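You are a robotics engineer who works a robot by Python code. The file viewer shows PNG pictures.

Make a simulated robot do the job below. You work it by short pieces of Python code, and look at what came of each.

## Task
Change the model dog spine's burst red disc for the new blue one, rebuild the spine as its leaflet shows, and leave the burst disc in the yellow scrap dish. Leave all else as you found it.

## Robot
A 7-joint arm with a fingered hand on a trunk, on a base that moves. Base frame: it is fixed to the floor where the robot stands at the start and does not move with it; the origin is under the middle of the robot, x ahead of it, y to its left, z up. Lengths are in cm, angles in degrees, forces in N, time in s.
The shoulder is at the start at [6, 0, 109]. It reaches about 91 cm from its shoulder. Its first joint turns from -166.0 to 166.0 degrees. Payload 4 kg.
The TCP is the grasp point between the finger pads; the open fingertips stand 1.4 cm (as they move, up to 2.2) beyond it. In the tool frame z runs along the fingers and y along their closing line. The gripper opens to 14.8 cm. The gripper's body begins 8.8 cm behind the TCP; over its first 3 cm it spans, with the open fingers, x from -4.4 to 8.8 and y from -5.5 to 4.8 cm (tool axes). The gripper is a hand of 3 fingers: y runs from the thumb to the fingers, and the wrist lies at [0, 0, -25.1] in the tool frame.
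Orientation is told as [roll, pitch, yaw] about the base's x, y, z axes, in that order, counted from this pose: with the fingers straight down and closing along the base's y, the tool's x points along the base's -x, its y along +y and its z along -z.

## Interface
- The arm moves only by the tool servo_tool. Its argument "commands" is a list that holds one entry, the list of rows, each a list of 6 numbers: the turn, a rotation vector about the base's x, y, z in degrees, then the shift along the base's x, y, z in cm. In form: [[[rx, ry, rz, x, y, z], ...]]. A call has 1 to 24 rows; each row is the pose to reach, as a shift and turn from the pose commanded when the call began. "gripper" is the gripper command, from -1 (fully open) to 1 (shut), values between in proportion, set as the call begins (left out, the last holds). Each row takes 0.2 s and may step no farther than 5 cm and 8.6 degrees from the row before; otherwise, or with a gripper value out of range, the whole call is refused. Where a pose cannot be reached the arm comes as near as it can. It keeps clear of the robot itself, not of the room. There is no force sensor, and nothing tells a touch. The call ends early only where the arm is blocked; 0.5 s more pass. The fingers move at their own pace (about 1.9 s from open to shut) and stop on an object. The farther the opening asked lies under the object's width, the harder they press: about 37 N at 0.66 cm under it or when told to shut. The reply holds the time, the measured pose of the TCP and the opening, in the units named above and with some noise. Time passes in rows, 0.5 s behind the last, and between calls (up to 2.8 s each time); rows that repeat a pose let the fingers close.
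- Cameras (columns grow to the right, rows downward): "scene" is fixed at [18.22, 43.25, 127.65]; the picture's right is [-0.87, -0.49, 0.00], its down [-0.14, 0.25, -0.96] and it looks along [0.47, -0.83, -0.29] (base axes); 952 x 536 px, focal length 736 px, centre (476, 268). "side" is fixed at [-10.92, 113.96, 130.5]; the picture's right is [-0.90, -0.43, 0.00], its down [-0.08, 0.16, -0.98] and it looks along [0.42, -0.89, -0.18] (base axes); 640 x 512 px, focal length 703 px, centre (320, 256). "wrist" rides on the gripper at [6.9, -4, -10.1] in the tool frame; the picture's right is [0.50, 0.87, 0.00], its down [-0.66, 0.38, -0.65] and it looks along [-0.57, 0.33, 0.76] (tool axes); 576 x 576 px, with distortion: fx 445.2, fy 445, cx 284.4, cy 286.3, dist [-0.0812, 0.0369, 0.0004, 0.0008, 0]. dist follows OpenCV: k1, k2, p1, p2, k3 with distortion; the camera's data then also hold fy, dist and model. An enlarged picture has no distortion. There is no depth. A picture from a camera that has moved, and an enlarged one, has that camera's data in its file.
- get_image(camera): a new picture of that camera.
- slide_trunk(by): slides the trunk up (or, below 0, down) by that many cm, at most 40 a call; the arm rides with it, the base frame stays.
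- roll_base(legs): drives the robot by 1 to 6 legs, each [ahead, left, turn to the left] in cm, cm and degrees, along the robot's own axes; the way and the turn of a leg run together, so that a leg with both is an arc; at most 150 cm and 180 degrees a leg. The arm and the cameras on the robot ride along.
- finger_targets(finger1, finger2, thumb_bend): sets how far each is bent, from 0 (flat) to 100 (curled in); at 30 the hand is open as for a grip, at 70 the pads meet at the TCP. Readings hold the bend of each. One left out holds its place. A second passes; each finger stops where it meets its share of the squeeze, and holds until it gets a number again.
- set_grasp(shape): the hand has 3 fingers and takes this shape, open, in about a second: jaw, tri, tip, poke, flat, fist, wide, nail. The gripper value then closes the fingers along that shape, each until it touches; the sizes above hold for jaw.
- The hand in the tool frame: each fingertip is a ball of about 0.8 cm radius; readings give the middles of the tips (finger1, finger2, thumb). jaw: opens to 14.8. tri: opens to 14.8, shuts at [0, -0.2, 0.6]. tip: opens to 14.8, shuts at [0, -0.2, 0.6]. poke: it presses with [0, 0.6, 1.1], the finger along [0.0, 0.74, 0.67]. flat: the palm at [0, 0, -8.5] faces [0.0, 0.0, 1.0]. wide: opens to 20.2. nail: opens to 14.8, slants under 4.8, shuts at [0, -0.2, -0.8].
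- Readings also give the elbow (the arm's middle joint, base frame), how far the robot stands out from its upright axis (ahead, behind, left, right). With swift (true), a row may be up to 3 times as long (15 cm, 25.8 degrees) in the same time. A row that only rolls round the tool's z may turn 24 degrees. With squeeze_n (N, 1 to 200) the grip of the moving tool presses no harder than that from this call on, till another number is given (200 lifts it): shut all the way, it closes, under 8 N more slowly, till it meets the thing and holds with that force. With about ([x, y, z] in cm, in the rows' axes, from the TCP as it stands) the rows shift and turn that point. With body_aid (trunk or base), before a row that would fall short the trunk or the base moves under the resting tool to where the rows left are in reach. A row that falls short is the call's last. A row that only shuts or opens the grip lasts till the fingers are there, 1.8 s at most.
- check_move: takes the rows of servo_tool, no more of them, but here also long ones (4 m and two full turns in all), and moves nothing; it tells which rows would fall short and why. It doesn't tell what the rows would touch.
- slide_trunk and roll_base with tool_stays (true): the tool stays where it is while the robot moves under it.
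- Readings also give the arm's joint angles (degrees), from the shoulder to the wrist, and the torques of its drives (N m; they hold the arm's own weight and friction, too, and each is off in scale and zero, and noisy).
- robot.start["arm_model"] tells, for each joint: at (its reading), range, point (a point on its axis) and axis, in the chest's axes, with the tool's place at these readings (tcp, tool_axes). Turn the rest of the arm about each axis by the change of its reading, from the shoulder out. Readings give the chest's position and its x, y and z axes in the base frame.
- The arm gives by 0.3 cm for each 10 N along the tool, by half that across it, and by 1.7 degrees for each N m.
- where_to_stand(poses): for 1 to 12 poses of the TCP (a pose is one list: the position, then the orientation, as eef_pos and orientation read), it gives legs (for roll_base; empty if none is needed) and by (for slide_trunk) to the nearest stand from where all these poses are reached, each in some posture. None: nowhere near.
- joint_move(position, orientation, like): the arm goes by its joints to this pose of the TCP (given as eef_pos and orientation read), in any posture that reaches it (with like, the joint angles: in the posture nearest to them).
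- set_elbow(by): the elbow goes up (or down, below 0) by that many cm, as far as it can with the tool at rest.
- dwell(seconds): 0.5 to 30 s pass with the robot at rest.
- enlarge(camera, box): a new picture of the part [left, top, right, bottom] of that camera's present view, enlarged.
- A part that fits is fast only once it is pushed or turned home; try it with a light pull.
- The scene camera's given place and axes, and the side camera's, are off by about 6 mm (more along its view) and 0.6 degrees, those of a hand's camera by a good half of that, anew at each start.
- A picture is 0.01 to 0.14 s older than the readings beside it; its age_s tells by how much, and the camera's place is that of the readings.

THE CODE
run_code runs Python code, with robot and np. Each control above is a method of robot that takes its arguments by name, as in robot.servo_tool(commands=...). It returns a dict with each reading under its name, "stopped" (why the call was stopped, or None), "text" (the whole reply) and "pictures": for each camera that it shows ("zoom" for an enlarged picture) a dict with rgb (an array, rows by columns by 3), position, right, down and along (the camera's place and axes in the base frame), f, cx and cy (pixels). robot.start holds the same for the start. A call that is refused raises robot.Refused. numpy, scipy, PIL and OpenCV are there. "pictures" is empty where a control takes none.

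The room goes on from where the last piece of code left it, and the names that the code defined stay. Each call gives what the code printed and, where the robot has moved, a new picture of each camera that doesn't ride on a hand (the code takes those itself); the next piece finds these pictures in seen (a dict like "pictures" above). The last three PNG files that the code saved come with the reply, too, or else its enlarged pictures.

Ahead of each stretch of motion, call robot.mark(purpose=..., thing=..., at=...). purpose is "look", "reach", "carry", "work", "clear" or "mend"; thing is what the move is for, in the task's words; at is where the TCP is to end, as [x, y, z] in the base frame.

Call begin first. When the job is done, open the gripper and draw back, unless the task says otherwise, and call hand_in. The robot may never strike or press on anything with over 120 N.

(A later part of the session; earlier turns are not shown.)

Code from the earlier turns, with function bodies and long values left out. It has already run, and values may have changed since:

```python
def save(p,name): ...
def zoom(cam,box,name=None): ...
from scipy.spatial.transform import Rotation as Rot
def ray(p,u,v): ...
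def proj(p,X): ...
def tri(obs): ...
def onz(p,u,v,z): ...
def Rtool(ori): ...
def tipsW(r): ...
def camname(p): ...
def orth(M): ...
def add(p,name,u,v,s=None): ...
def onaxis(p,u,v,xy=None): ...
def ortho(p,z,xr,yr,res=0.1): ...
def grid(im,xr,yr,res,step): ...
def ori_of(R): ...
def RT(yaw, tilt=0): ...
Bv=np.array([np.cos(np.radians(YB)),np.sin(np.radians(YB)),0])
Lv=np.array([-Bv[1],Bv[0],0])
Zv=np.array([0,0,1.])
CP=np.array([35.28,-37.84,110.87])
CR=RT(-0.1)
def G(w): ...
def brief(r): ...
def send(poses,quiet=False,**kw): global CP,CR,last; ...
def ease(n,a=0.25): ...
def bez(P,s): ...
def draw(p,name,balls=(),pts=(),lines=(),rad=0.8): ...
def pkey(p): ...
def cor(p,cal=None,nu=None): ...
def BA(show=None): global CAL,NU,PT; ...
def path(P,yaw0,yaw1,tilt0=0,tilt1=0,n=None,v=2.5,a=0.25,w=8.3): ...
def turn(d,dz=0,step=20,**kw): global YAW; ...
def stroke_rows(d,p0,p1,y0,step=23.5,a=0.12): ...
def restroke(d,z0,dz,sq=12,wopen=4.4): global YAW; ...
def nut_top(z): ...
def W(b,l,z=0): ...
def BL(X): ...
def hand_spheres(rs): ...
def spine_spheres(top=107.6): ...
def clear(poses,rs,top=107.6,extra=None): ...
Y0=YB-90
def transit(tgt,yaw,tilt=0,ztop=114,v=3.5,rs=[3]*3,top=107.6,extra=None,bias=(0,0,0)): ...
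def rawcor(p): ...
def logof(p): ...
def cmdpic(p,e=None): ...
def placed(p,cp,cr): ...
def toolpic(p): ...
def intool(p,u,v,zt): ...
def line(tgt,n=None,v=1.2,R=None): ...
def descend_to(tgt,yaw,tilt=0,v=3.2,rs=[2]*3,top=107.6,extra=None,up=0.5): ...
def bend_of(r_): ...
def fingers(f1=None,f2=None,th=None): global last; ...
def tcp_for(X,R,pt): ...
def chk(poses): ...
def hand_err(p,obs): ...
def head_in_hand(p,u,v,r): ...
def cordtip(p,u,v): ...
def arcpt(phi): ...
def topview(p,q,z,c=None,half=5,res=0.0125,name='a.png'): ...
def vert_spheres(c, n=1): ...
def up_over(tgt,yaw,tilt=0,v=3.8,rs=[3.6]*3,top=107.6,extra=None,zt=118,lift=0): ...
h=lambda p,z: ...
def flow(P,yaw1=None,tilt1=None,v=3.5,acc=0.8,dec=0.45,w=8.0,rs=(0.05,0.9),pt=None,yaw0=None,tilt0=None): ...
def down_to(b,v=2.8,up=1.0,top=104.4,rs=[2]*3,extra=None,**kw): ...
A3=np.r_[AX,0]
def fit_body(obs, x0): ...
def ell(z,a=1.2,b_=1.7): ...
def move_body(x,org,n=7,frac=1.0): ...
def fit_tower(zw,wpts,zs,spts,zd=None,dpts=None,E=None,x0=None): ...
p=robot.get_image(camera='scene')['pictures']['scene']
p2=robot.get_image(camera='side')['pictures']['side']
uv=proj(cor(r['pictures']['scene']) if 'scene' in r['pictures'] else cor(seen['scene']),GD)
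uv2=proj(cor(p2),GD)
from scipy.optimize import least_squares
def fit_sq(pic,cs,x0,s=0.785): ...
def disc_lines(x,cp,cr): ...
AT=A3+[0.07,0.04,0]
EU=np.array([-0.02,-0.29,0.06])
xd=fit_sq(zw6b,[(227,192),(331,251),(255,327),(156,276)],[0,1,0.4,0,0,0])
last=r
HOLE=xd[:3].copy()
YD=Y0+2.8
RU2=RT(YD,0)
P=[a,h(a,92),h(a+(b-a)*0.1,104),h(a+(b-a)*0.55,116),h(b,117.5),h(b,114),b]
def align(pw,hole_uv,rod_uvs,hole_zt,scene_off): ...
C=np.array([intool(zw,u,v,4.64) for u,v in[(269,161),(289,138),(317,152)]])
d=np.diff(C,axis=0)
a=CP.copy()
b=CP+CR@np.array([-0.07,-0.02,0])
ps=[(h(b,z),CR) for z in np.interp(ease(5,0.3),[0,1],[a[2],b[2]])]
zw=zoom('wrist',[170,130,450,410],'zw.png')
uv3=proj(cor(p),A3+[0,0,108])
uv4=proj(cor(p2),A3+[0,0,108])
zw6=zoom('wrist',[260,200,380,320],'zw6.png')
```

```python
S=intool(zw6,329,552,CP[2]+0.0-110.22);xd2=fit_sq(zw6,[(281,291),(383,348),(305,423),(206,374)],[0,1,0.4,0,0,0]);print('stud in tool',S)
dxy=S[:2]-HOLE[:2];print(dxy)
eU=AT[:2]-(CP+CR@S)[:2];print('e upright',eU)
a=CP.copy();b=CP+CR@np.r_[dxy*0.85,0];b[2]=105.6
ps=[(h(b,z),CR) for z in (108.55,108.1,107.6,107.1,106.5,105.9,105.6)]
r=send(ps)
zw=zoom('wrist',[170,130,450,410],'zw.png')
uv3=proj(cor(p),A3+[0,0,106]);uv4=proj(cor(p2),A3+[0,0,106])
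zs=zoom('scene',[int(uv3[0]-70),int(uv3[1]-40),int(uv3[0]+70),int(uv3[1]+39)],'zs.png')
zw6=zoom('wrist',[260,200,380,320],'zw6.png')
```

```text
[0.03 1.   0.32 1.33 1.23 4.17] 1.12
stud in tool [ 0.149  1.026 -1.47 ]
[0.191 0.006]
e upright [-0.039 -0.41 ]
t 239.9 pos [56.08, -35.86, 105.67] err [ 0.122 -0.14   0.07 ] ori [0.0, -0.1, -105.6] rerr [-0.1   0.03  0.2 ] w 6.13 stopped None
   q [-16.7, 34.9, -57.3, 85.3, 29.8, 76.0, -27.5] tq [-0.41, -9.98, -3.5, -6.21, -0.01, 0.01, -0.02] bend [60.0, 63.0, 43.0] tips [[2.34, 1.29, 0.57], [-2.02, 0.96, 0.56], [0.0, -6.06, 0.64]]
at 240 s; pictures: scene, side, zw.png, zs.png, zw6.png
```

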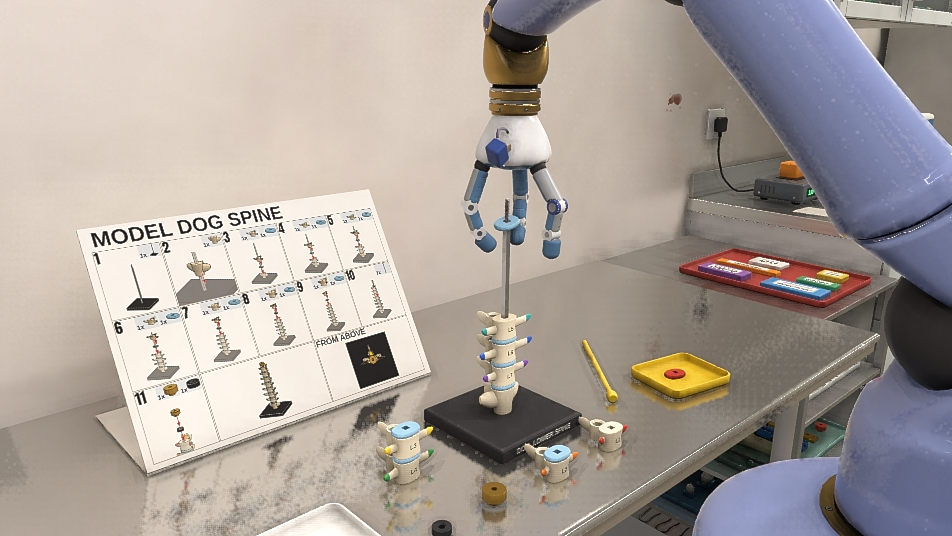

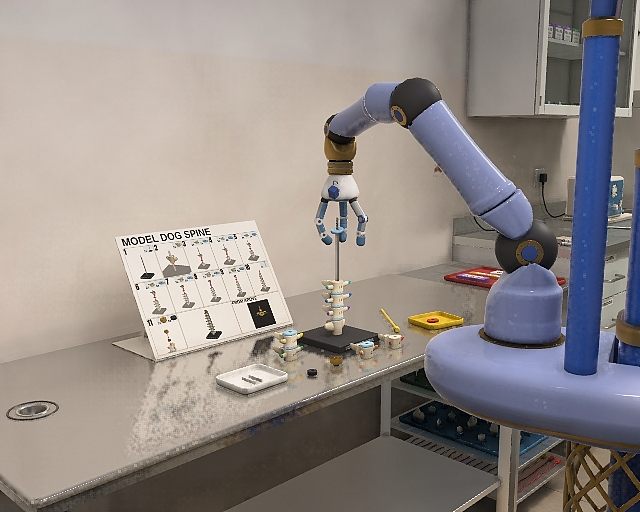

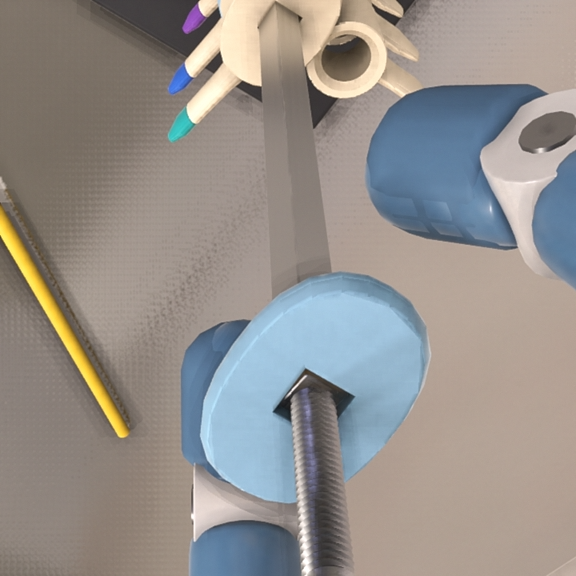

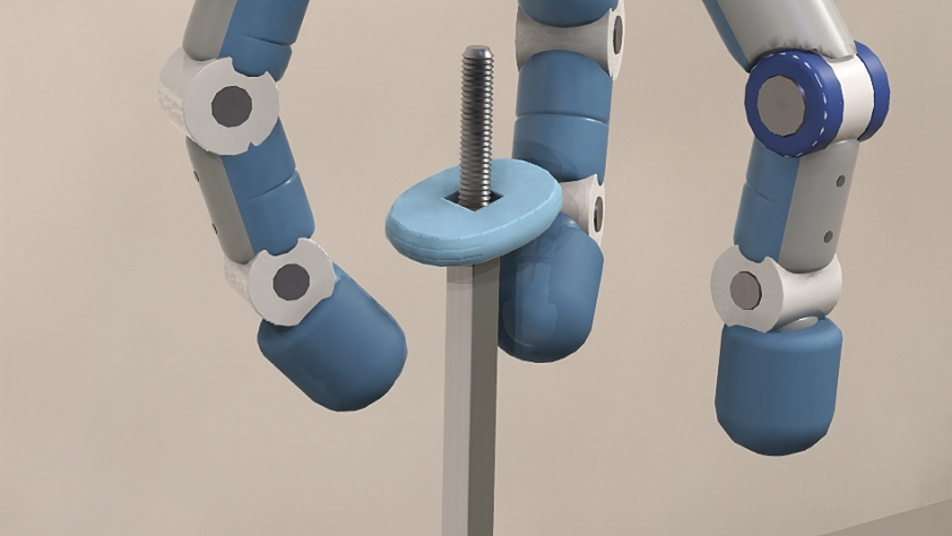

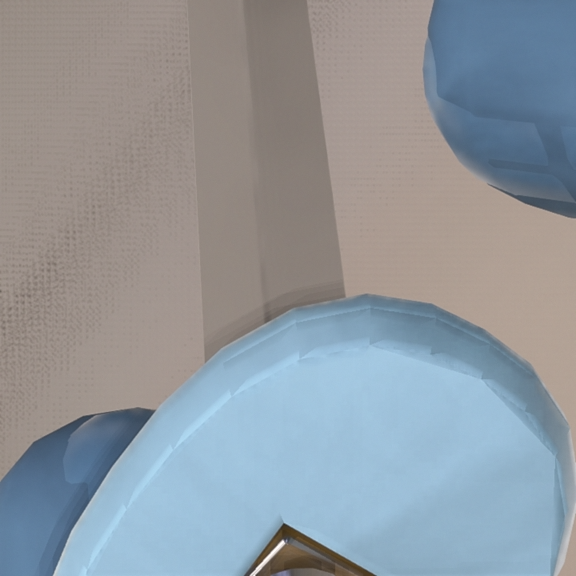

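```python
zw6=zoom('wrist',[255,255,395,395],'zw6.png')
uv3=proj(cor(p),A3+[0,0,107.2]);uv4=proj(cor(p2),A3+[0,0,107.2])
zs=zoom('scene',[int(uv3[0]-40),int(uv3[1]-23),int(uv3[0]+40),int(uv3[1]+22)],'zs.png')
z2=zoom('side',[int(uv4[0]-25),int(uv4[1]-20),int(uv4[0]+25),int(uv4[1]+20)],'z2.png')
```

```text
at 240 s; pictures: zw6.png, zs.png, z2.png
```

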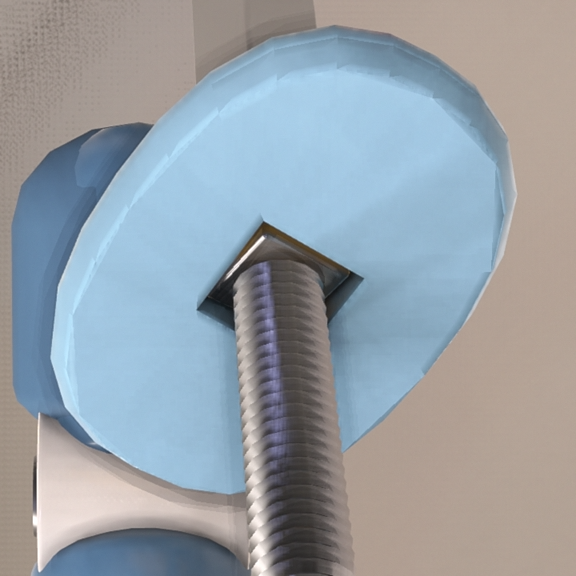

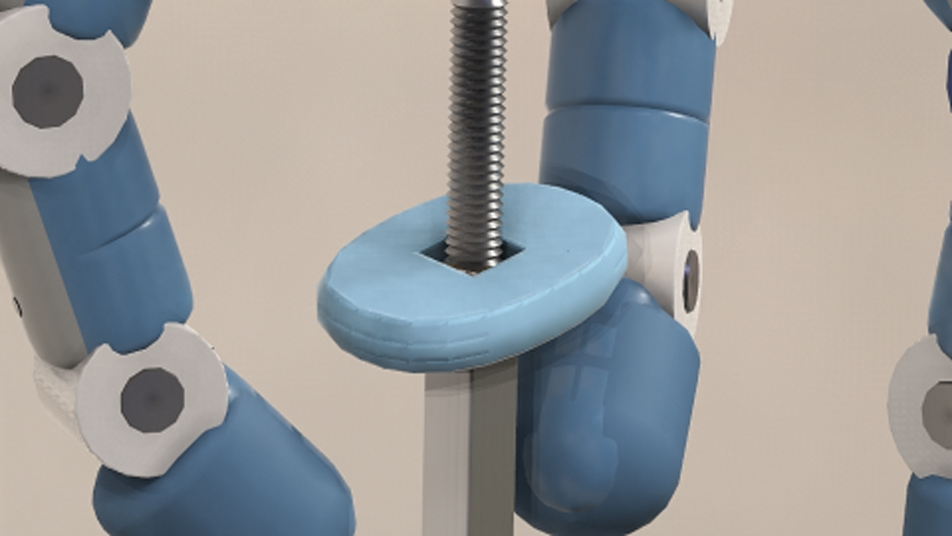

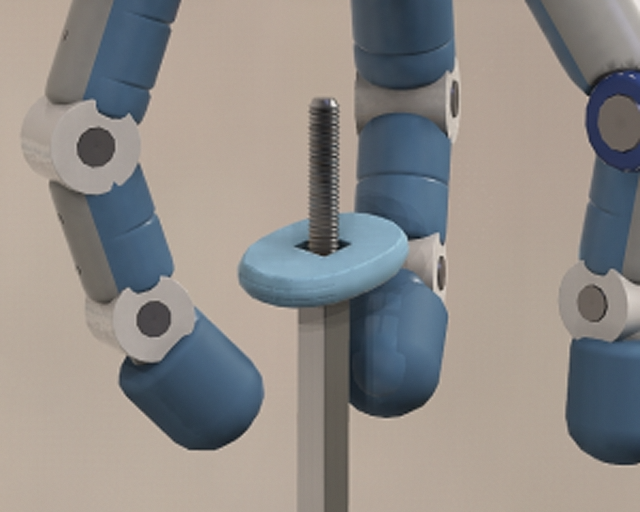

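```python
e=hand_err(zw,[(AT+[0,0,95.0],281,20)]);print(e)
e=np.array([0.08,-0.33,0.06])
qw=placed(zw6,CP+e,CR);qs=cor(zs)
def corners(x,s=0.785):
    Rd=Rot.from_rotvec(x[3]*Bv+x[4]*Lv,degrees=True).as_matrix()@Rot.from_rotvec(x[5]*Zv,degrees=True).as_matrix()
    M=np.array([[-1,1],[1,1],[1,-1],[-1,-1]])*s/2   # (b,l): front-left, back-left, back-right, front-right
    return AT+x[0]*Bv+x[1]*Lv+x[2]*Zv+(M[:,:1]*Bv+M[:,1:]*Lv)@Rd.T
def f(x):
    C=corners(x[:6]);a_=proj(qw,C[[0,1,3]])-np.array([(263,218),(365,278),(195,308)])+x[6:8]
    b2=proj(qs,C[[0,1,3]])-np.array([(473,277),(418,253),(526,249)])+x[8:10]
    return np.r_[a_.ravel(),b2.ravel(),x[6:]/15,x[:2]/0.03]
s=least_squares(f,[0,0,107.4,-15,0,0,0,0,0,0]);print(s.x.round(2),s.fun.round(1))
xj=s.x
print('tool coords of hole',CR.T@(AT+xj[2]*Zv-(CP+e)))
fit_sq2=None
```

```text
[ 0.016 -0.352  0.143]
[  0.     0.01 107.44 -13.21  -9.43   0.33   9.02  -6.59  -1.25  -5.69] [ 0.3  0.2 -0.2 -0.5 -0.2  0.4 -0.3  0.2  0.2 -0.5  0.1  0.3  0.6 -0.4 -0.1 -0.4  0.1  0.2]
tool coords of hole [-0.122  0.927 -1.776]
at 240 s; pictures: none, as the robot has not moved
```

```python
RJ=Rot.from_rotvec(xj[3]*Bv+xj[4]*Lv,degrees=True).as_matrix()
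R30=RT(Y0,30);RM=RJ@R30;print(ori_of(RM))
PIND=np.array([0,1.42,0.6])
CJ=AT+xj[2]*Zv-0.3*(RJ@Zv)
EM=np.array([-0.02,-0.28,0.04])
def blend(p1,R1,pt,n,acc=0.3,bulge=(0,0,0)):
    a=CP+CR@pt;rv=Rot.from_matrix(R1@CR.T).as_rotvec();out=[]
    for s in ease(n,acc):
        R=Rot.from_rotvec(rv*s).as_matrix()@CR;out.append((a+(p1-a)*s+np.array(bulge)*4*s*(1-s)-R@pt,R))
    return out
ps=blend(CJ-EM,RM,PIND,8)
dsp=np.array([np.r_[CJ+RJ@(x*Lv+y*Bv),0.3] for x,y in[(1.45*np.cos(t),0.95*np.sin(t)) for t in np.linspace(0,6.28,20)]])
def clear2(ps,rs,O):
    H=hand_spheres(rs);o=[]
    for pp,R in ps:
        C=pp+EM+H[:,:3]@R.T;o.append((np.linalg.norm(C[:,None]-O[None,:,:3],axis=2)-H[:,3:4]-O[None,:,3]).min())
    print('clear obj',np.round(o,2))
clear(ps,[3.6,3.6,6],94.8);clear2(ps,[3.6,3.6,6],dsp);chk(ps)
```

```text
[  39.603  -13.149 -109.709]
clear spine [1.4 1.4 1.4 1.4 1.4 1.4 1.4 1.4] min over table 21.6
clear obj [1.32 1.07 0.78 0.59 0.48 0.41 0.46 0.51]
every row is in reach
fingertips at the last pose, as now bent (base frame): [[57.7, -34.2, 106.5], [56.0, -38.0, 107.3], [51.3, -35.4, 102.5]]
at 240 s; pictures: scene, side
```

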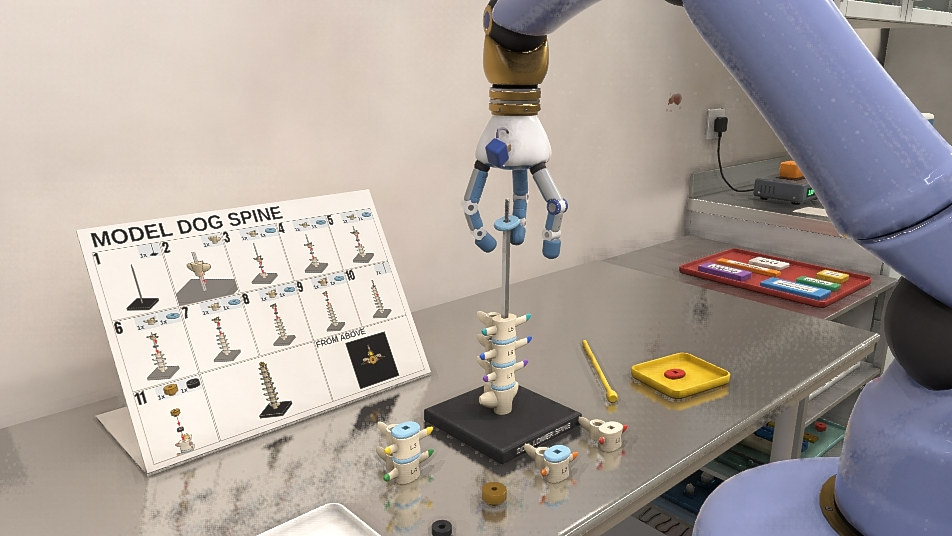

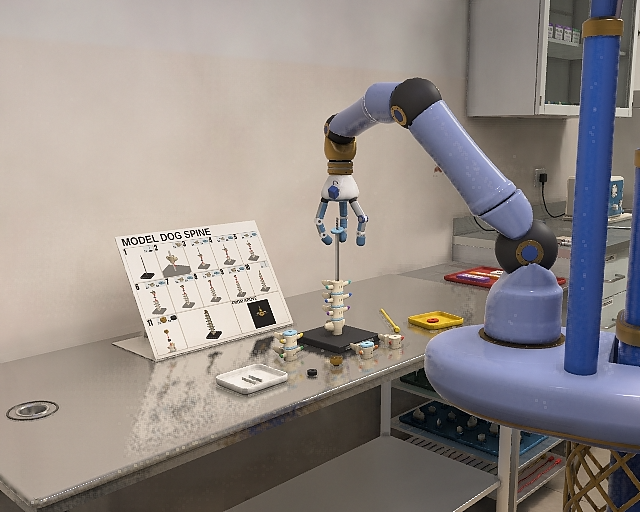

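```python
robot.mark(purpose='mend',thing='new blue disc',at=[float(x) for x in np.round(ps[-1][0],2)])
r=fingers(54,54)
zs=zoom('scene',[int(uv3[0]-40),int(uv3[1]-23),int(uv3[0]+40),int(uv3[1]+22)],'zs.png')
m=zs['rgb'][200:360,330:620].astype(int);nb=((m[...,2]-m[...,0])>35).mean();print('blue share',nb)
if nb>0.4 and min(abs(last['fingertips'][k][0]) for k in(0,1))>2.9:
    r=send(ps)
zw=zoom('wrist',[170,150,450,430],'zw.png')
zs=zoom('scene',[int(uv3[0]-60),int(uv3[1]-34),int(uv3[0]+60),int(uv3[1]+34)],'zs.png')
zw6=zoom('wrist',[280,225,400,345],'zw6.png')
```

```text
t 241.2 pos [56.08, -35.85, 105.69] err [ 0.122 -0.13   0.09 ] ori [0.0, -0.2, -105.6] rerr [-0.19  0.05  0.2 ] w 6.93 stopped None
   q [-16.7, 34.9, -57.3, 85.3, 29.7, 76.0, -27.5] tq [0.14, -9.88, -3.33, -6.49, -0.02, 0.1, -0.03] bend [54.0, 56.0, 43.0] tips [[3.23, 1.83, 0.56], [-3.0, 1.77, 0.62], [0.0, -6.06, 0.64]]
blue share 0.7795043103448276
t 243.1 pos [55.64, -35.85, 106.68] err [ 0.123 -0.033  0.003] ori [39.5, -13.1, -109.5] rerr [0.08 0.08 0.19] w 7.0 stopped None
   q [-63.2, 15.7, -86.2, 125.5, 17.3, 13.8, -17.6] tq [-0.17, -2.65, -2.3, -6.73, 0.06, -1.0, 0.01] bend [54.0, 54.0, 43.0] tips [[3.23, 1.83, 0.56], [-3.31, 1.85, 0.6], [0.0, -6.06, 0.64]]
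at 243 s; pictures: scene, side, zw.png, zs.png, zw6.png
```

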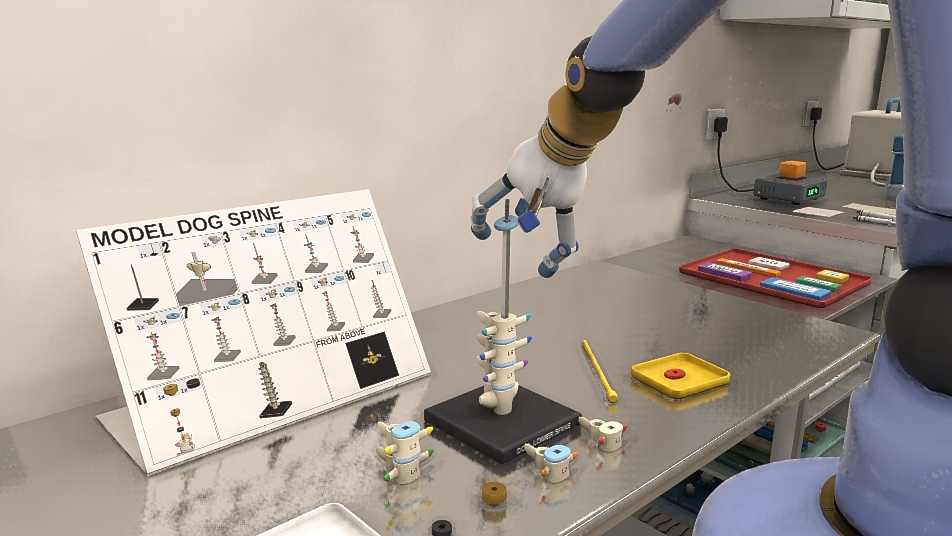

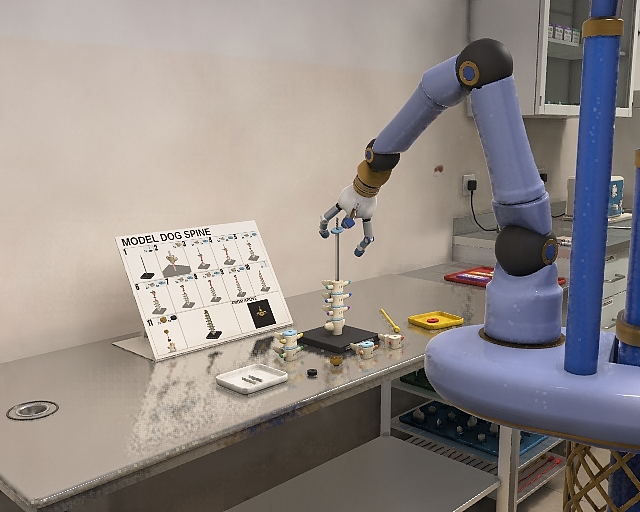

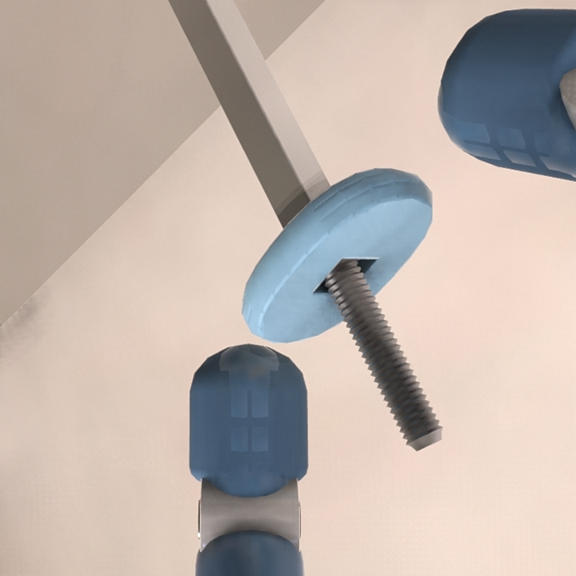

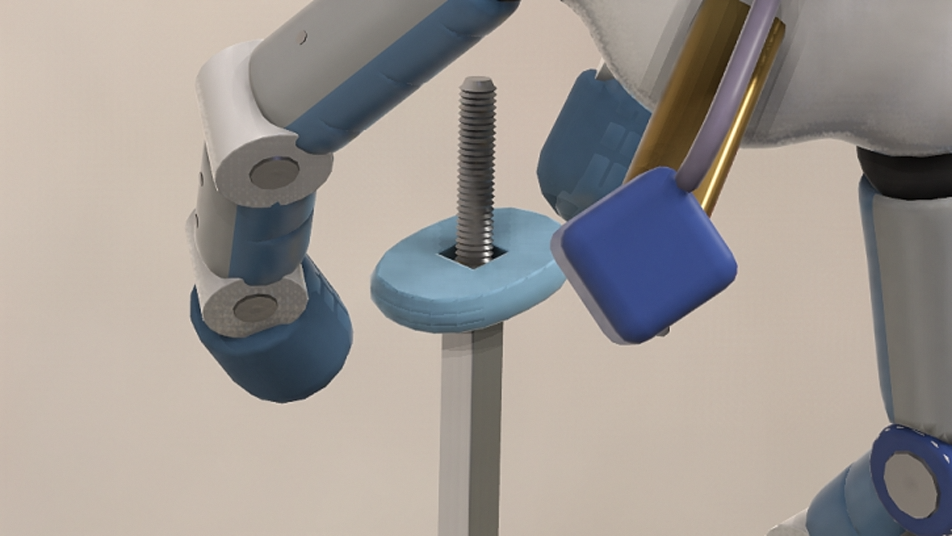

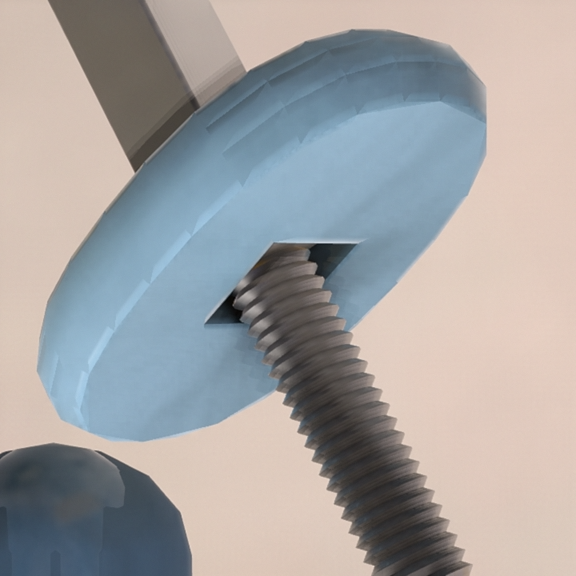

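```python
HJ=AT+xj[2]*Zv
e=hand_err(zw6,[(HJ,284,283)]);print(e, hand_err(zw,[(AT+[0,0,110.22],425,441)]))
for zt in (0.1,0.2,0.3,0.4): print(intool(zw6,284,283,zt))
print('disc centre in tool',CR.T@(CJ-(CP+e)))
T=CP+e+np.array(last['fingertips'])@CR.T
draw(zs,'zs.png',balls=T,pts=[HJ])
z2=zoom('side',[int(uv4[0]-40),int(uv4[1]-34),int(uv4[0]+40),int(uv4[1]+30)]);draw(z2,'z2.png',balls=T,pts=[HJ])
```

```text
[-0.052 -0.299 -0.029] [ 0.026 -0.272  0.101]
[0.148 1.537 0.1  ]
[0.082 1.594 0.2  ]
[0.016 1.65  0.3  ]
[-0.051  1.707  0.4  ]
disc centre in tool [0.013 1.485 0.558]
at 243 s; pictures: zs.png, z2.png
```

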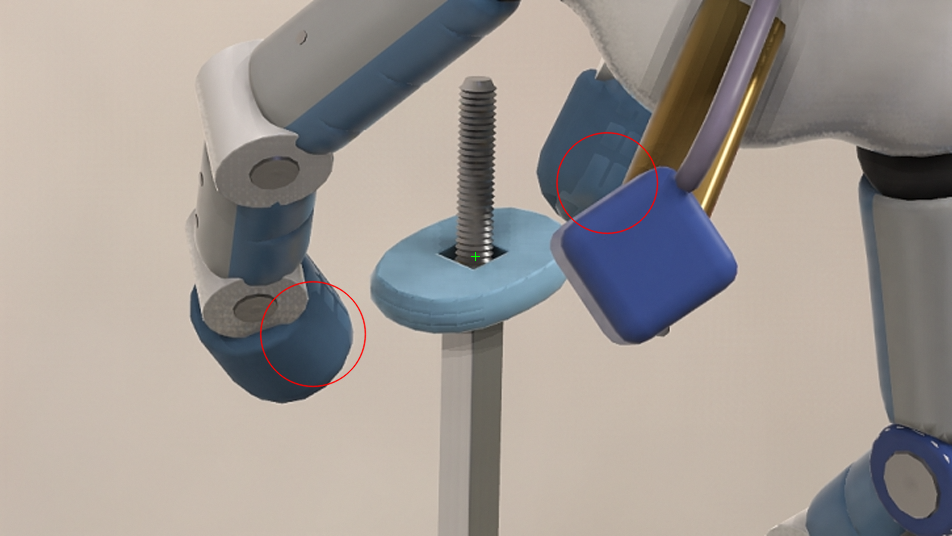

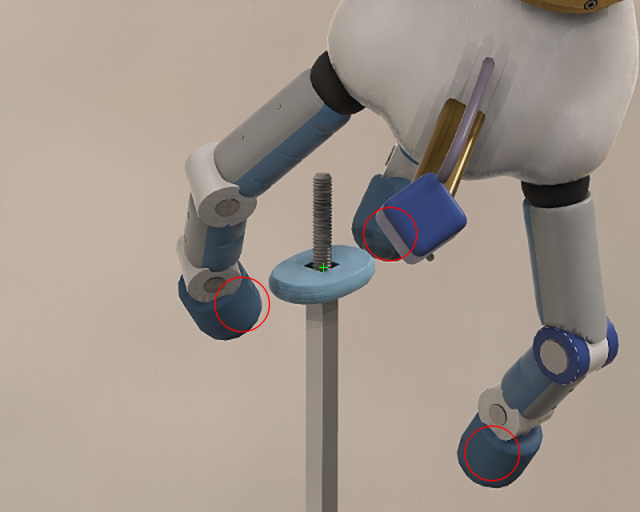

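```python
r=fingers(60.2,60.2)
zw=zoom('wrist',[170,150,450,430],'zw.png')
zs=zoom('scene',[int(uv3[0]-60),int(uv3[1]-34),int(uv3[0]+60),int(uv3[1]+34)],'zs.png')
zw6=zoom('wrist',[280,225,400,345],'zw6.png')
```

```text
t 244.4 pos [55.66, -35.85, 106.69] err [ 0.143 -0.033  0.013] ori [39.3, -13.0, -109.6] rerr [0.24 0.23 0.04] w 6.22 stopped None
   q [-63.1, 15.8, -86.1, 125.4, 17.4, 13.9, -17.7] tq [-0.31, -3.01, -2.11, -6.65, 0.0, -0.7, -0.01] bend [59.0, 59.0, 43.0] tips [[2.44, 1.39, 0.66], [-2.41, 1.3, 0.72], [0.0, -6.06, 0.64]]
at 244 s; pictures: scene, side, zw.png, zs.png, zw6.png
```

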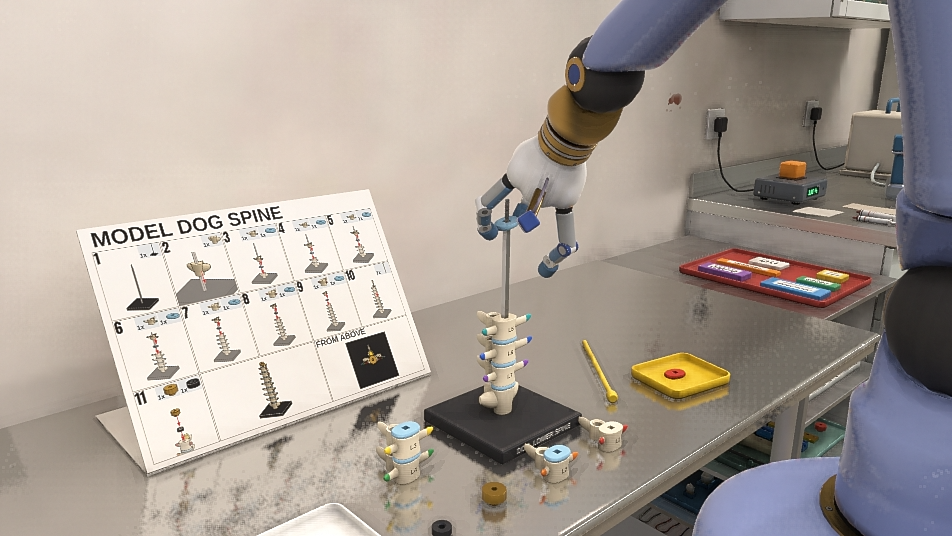

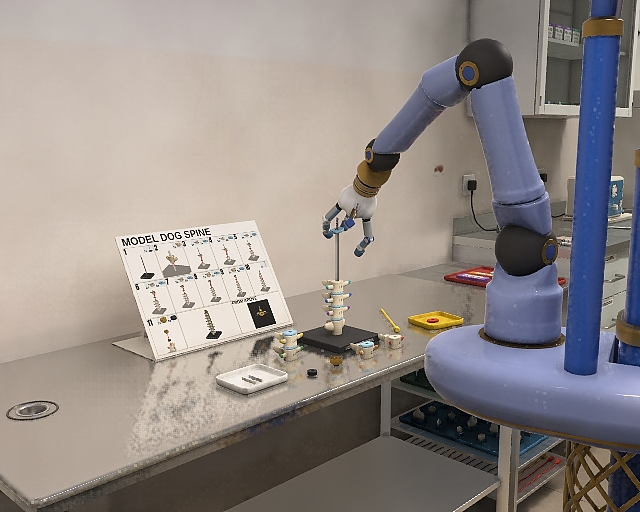

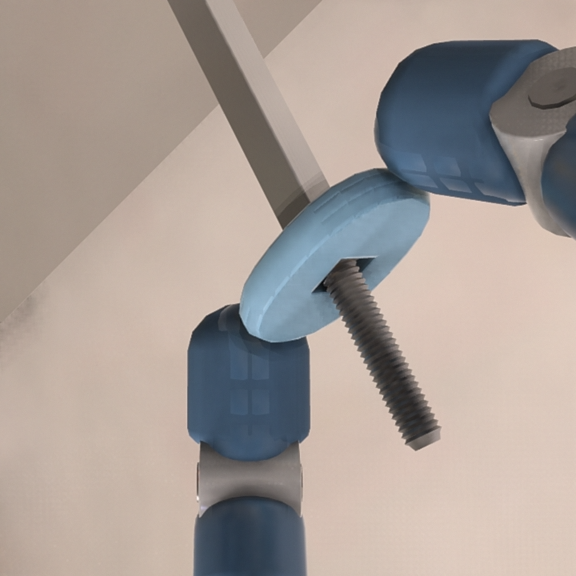

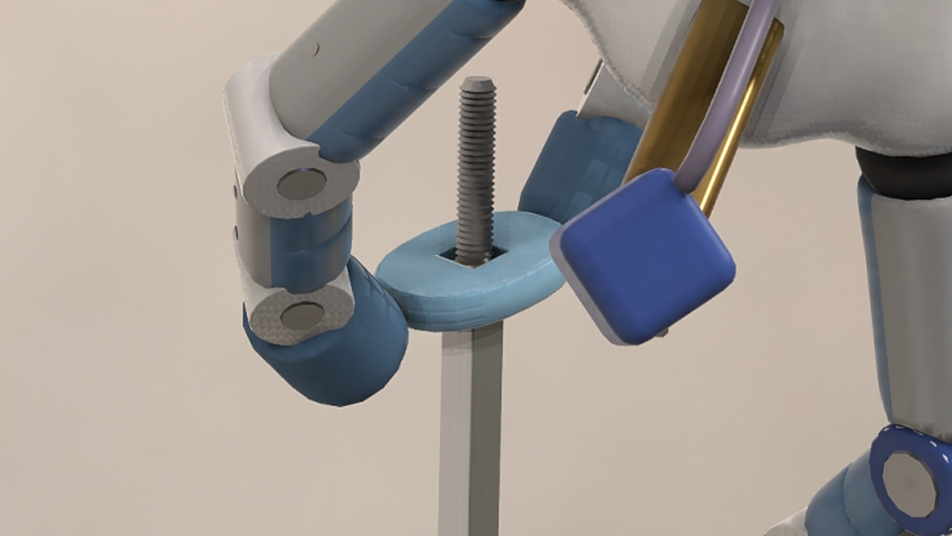

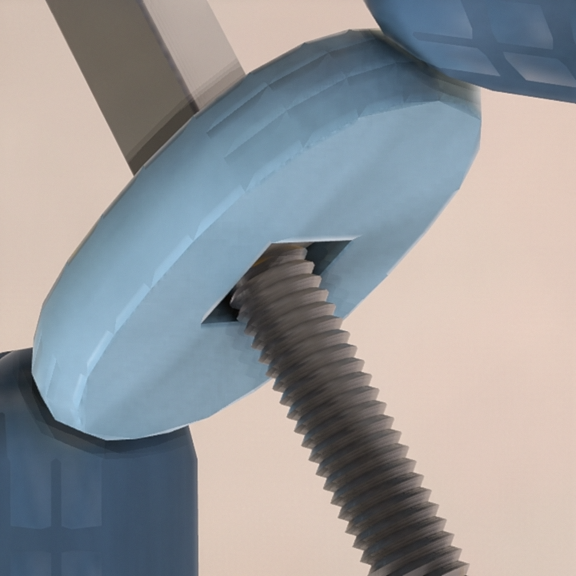

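```python
e=np.array([-0.01,-0.285,0.03])
PV=CR.T@(AT+[0,0,107.22]-(CP+e));print(PV)
R33=RT(Y0,33)
ps=blend(CP+CR@PV+[0.02,0,0.03],R33,PV,4)
r=send(ps);YAW=Y0;TILT=33
zw=zoom('wrist',[170,150,450,430],'zw.png')
zs=zoom('scene',[int(uv3[0]-60),int(uv3[1]-34),int(uv3[0]+60),int(uv3[1]+34)],'zs.png')
zw6=zoom('wrist',[280,225,400,345],'zw6.png')
```

```text
[0.048 1.434 0.487]
t 245.6 pos [55.63, -35.85, 106.85] err [ 0.11  -0.138  0.002] ori [32.8, 0.1, -108.7] rerr [ 0.16  0.16 -0.1 ] w 6.21 stopped None
   q [-41.8, 9.0, -69.0, 119.2, 26.7, 26.7, -26.5] tq [-0.35, -4.15, -0.71, -7.03, 0.28, -0.43, -0.06] bend [60.0, 60.0, 43.0] tips [[2.44, 1.39, 0.66], [-2.26, 1.4, 0.62], [0.0, -6.06, 0.64]]
at 246 s; pictures: scene, side, zw.png, zs.png, zw6.png
```

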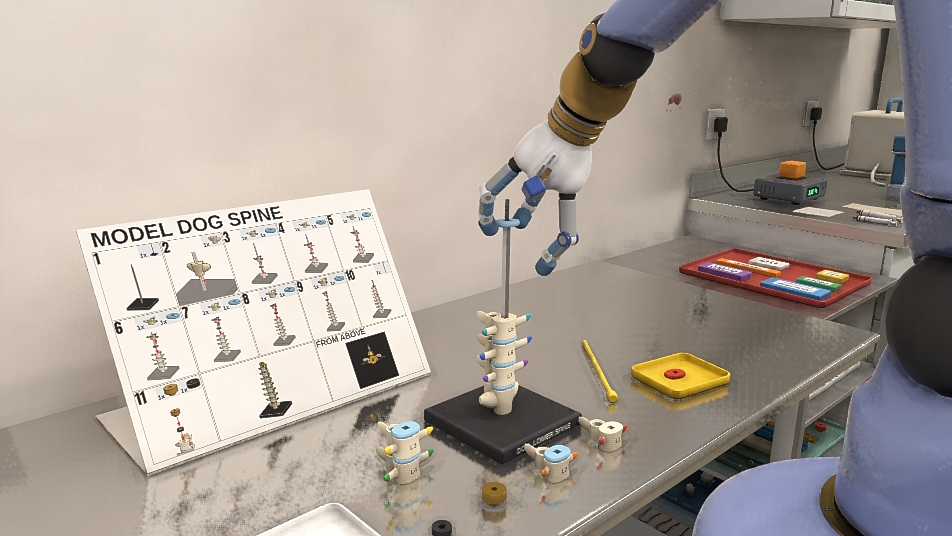

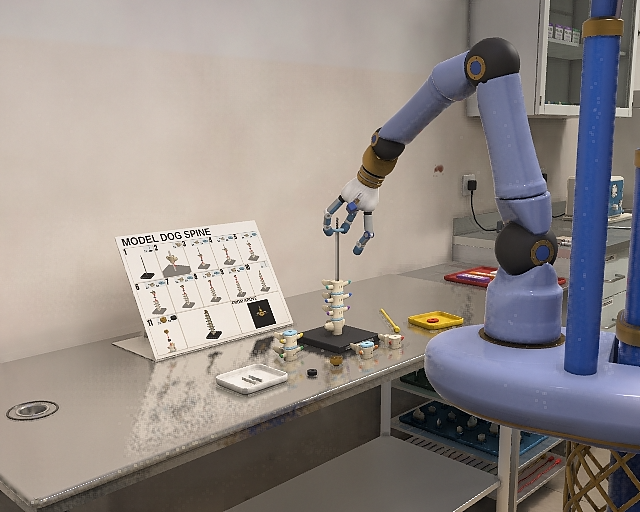

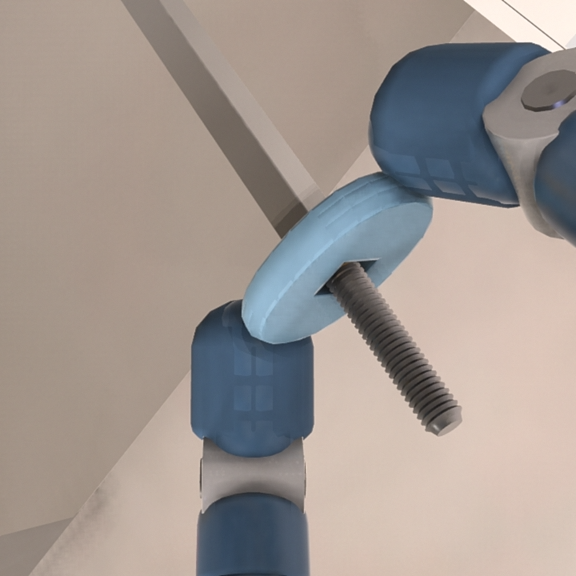

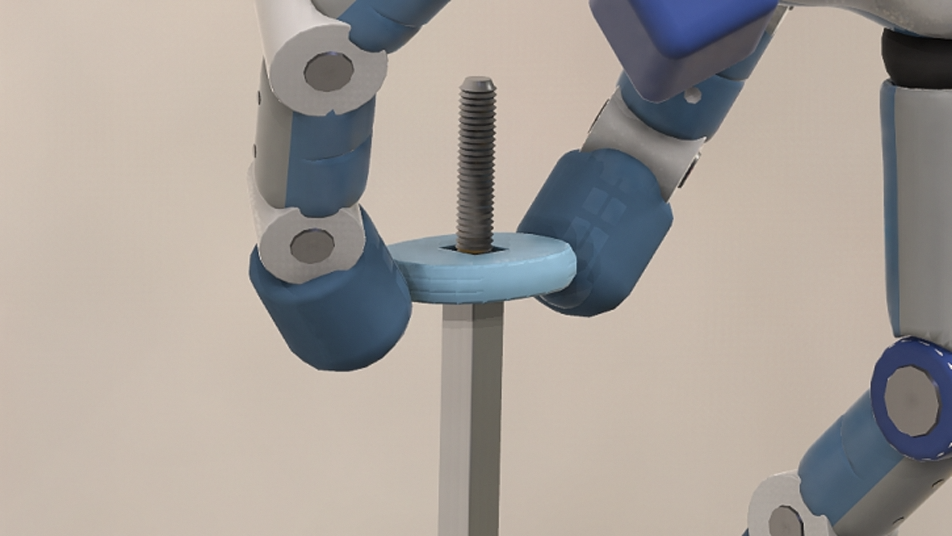

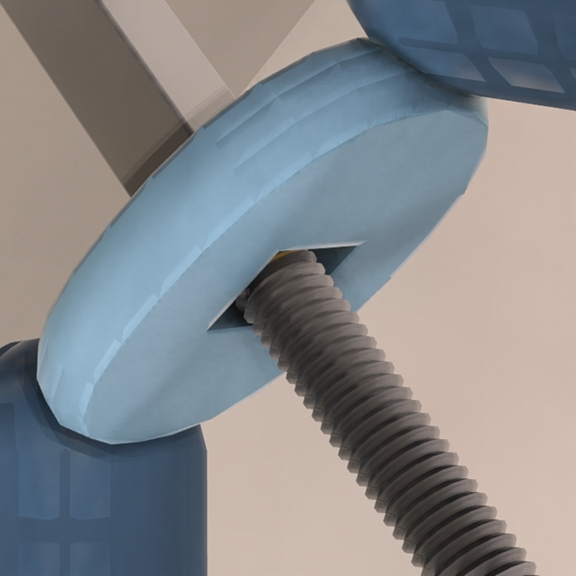

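```python
robot.mark(purpose='carry',thing='new blue disc',at=[55.5,-35.7,95.0])
a=CP.copy()
r=send([(a-[0,0,d],CR) for d in (0.15,0.4,0.7,1.0)])
zw=zoom('wrist',[170,150,450,430],'zw.png')
zs=zoom('scene',[int(uv3[0]-60),int(uv3[1]-34),int(uv3[0]+60),int(uv3[1]+34)],'zs.png')
zw6=zoom('wrist',[280,225,400,345],'zw6.png')
```

```text
t 246.7 pos [55.54, -35.87, 105.8] err [ 0.02  -0.158 -0.048] ori [32.9, 0.1, -108.6] rerr [0.13 0.06 0.  ] w 6.2 stopped None
   q [-39.0, 9.8, -66.4, 120.2, 29.6, 25.4, -29.4] tq [-0.15, -4.11, -1.07, -6.94, 0.11, -0.46, -0.01] bend [60.0, 60.0, 43.0] tips [[2.44, 1.39, 0.66], [-2.26, 1.4, 0.62], [0.0, -6.06, 0.64]]
at 247 s; pictures: scene, side, zw.png, zs.png, zw6.png
```

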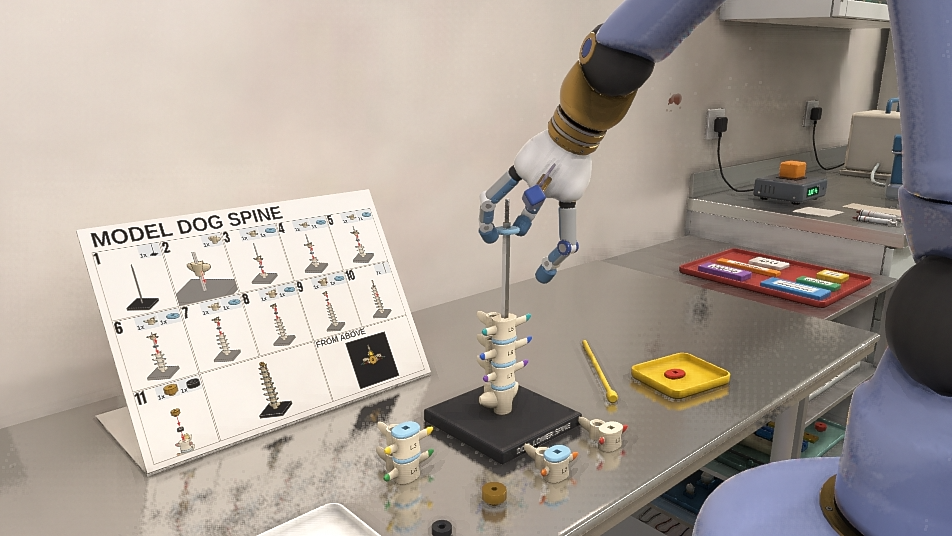

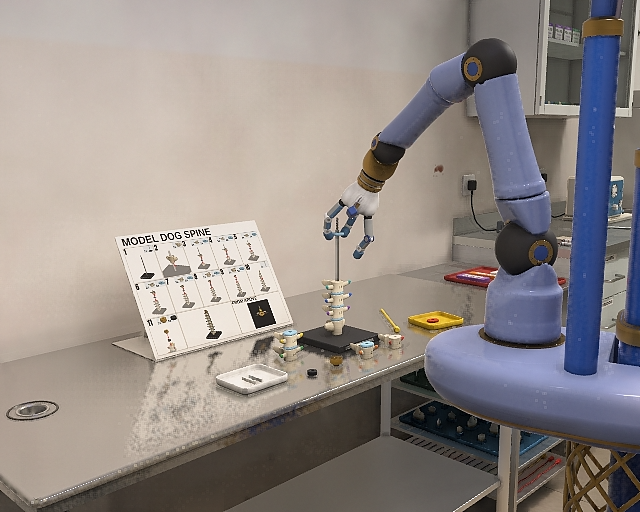

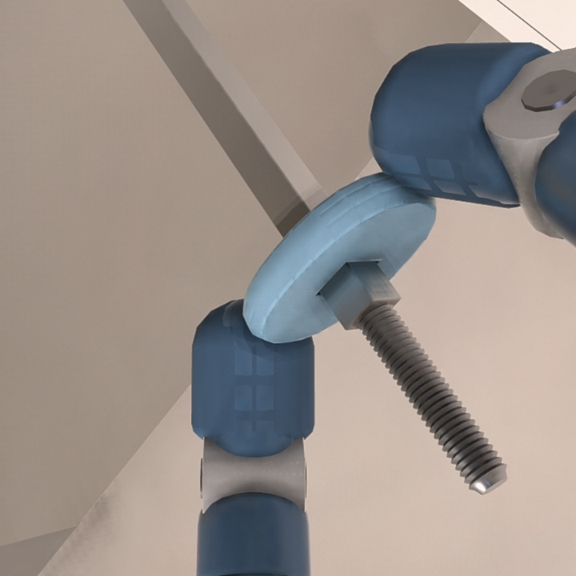

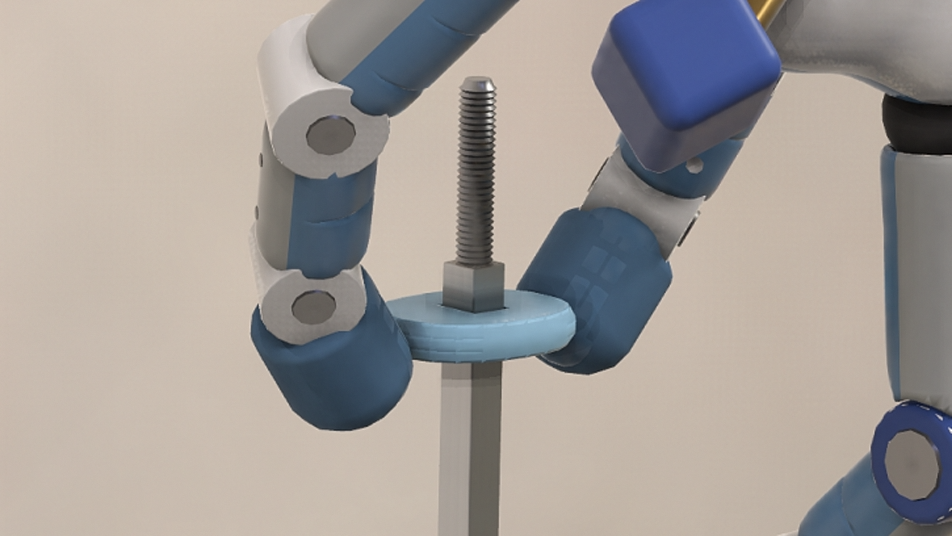

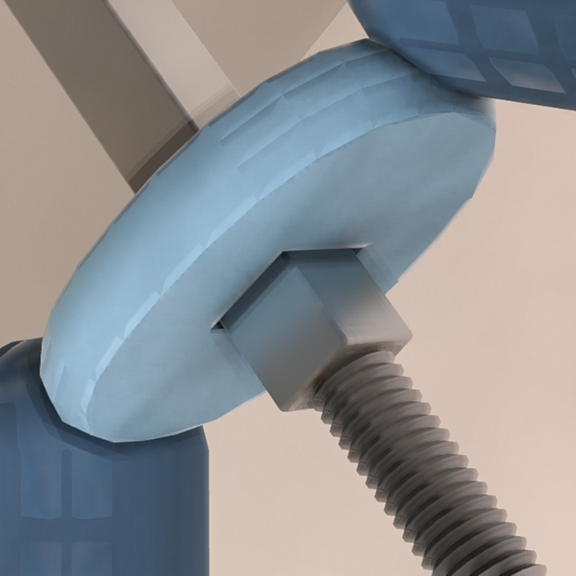

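```python
a=CP.copy();b=np.r_[a[:2]+0.02*Bv[:2],96.0]
ps=line(b,v=1.5);clear(ps,[2.8,2.8,6],94.8)
r=send(ps)
zw=zoom('wrist',[170,150,450,430],'zw.png')
zs=zoom('scene',[int(uv[0]-70),int(uv[1]-50),int(uv[0]+70),int(uv[1]+29)],'zs.png')
z2=zoom('side',[int(uv2[0]-40),int(uv2[1]-34),int(uv2[0]+40),int(uv2[1]+30)],'z2.png')
```

```text
clear spine [0.8 0.8 0.8 0.8 0.8 0.8 0.8 0.8 0.8] min over table 11.33
t 248.8 pos [55.47, -35.85, 96.03] err [-0.069 -0.132  0.03 ] ori [32.9, 0.0, -108.6] rerr [ 0.03  0.09 -0.  ] w 6.17 stopped None
   q [-6.0, 17.4, -31.9, 127.5, 69.1, 11.7, -68.9] tq [-0.53, -7.87, -1.04, -5.92, 0.15, -0.33, -0.04] bend [60.0, 60.0, 43.0] tips [[2.31, 1.34, 0.7], [-2.26, 1.28, 0.56], [0.0, -6.06, 0.64]]
at 249 s; pictures: scene, side, zw.png, zs.png, z2.png
```

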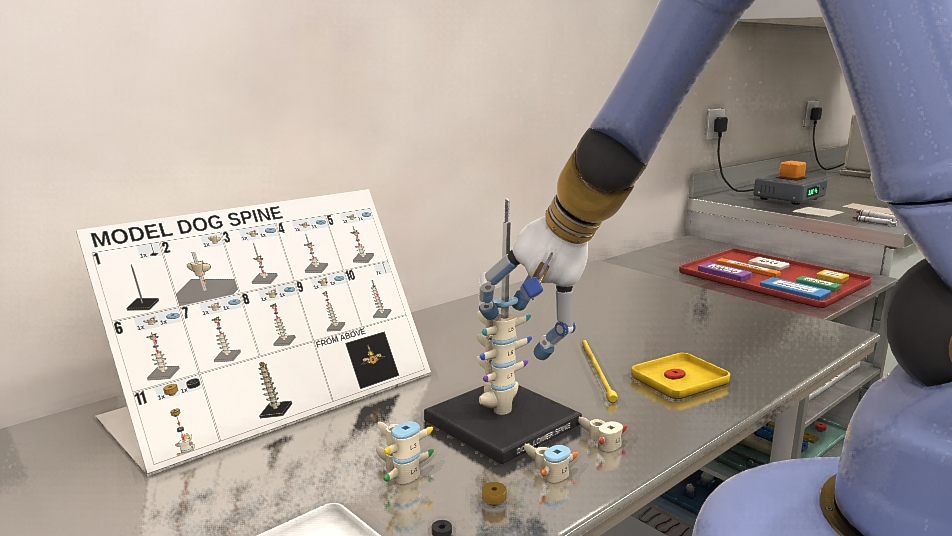

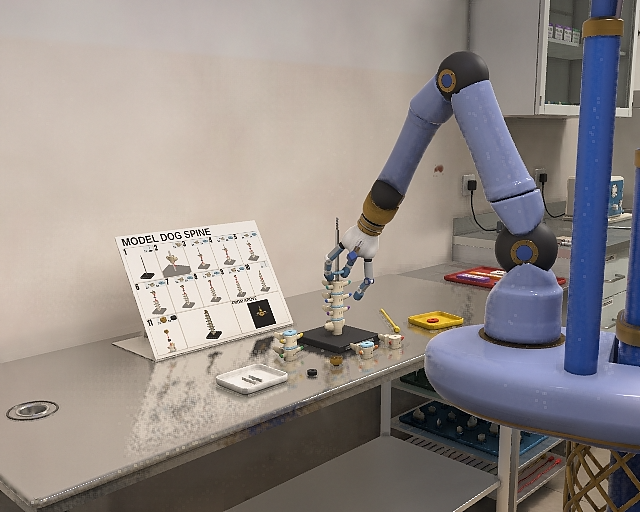

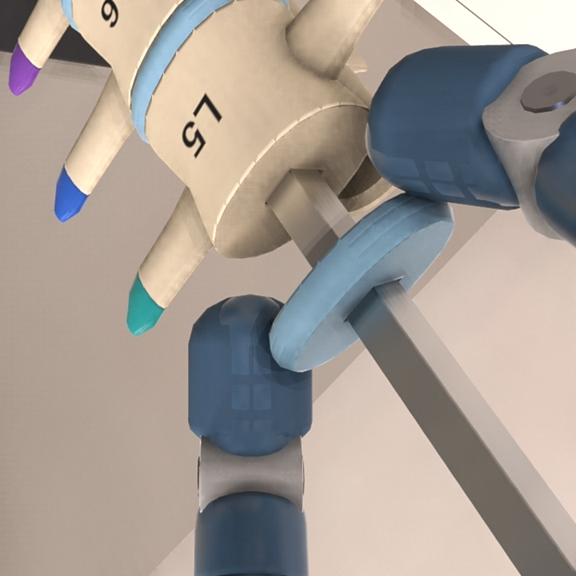

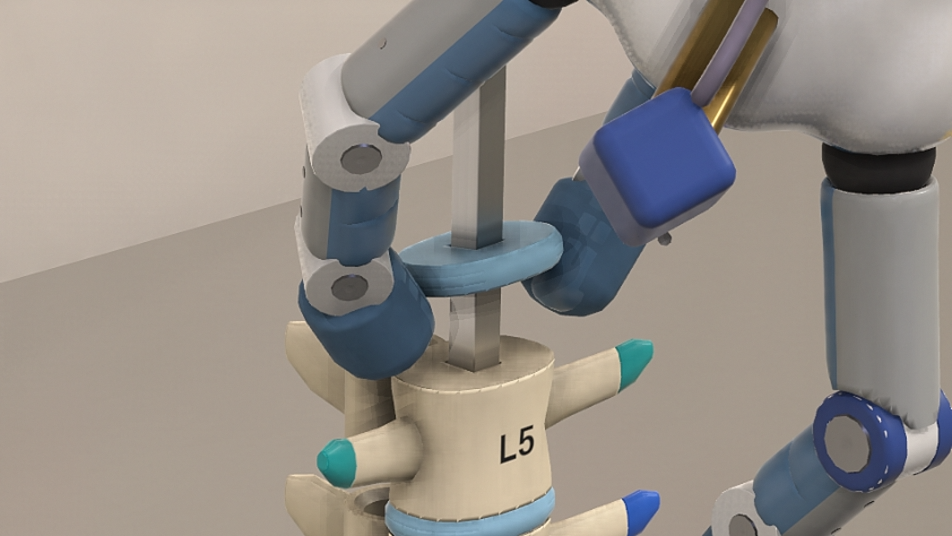

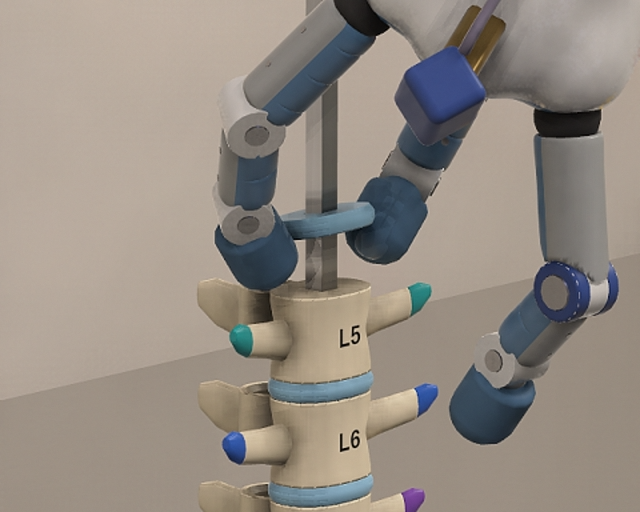

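```python
robot.mark(purpose='clear',thing='new blue disc',at=[float(x) for x in np.round(CP-[0,0,0.45],2)])
a=CP.copy()
r=send([(a-[0,0,0.2],CR),(a-[0,0,0.38],CR),(a-[0,0,0.45],CR)],gripper=G(5.7),squeeze_n=10)
zw=zoom('wrist',[170,150,450,430],'zw.png')
zs=zoom('scene',[int(uv[0]-70),int(uv[1]-50),int(uv[0]+70),int(uv[1]+29)],'zs.png')
z2=zoom('side',[int(uv2[0]-40),int(uv2[1]-34),int(uv2[0]+40),int(uv2[1]+30)],'z2.png')
```

```text
t 249.9 pos [55.75, -35.7, 95.49] err [ 0.211  0.018 -0.06 ] ori [32.9, 0.0, -108.5] rerr [0.03 0.09 0.1 ] w 5.93 stopped None
   q [-6.5, 18.4, -32.3, 127.6, 74.1, 11.8, -73.4] tq [0.13, -7.87, -1.48, -5.78, 0.14, -0.14, -0.04] bend [56.0, 56.0, 53.0] tips [[3.01, 1.7, 0.53], [-2.98, 1.77, 0.5], [0.05, -3.88, 0.63]]
at 250 s; pictures: scene, side, zw.png, zs.png, z2.png
```

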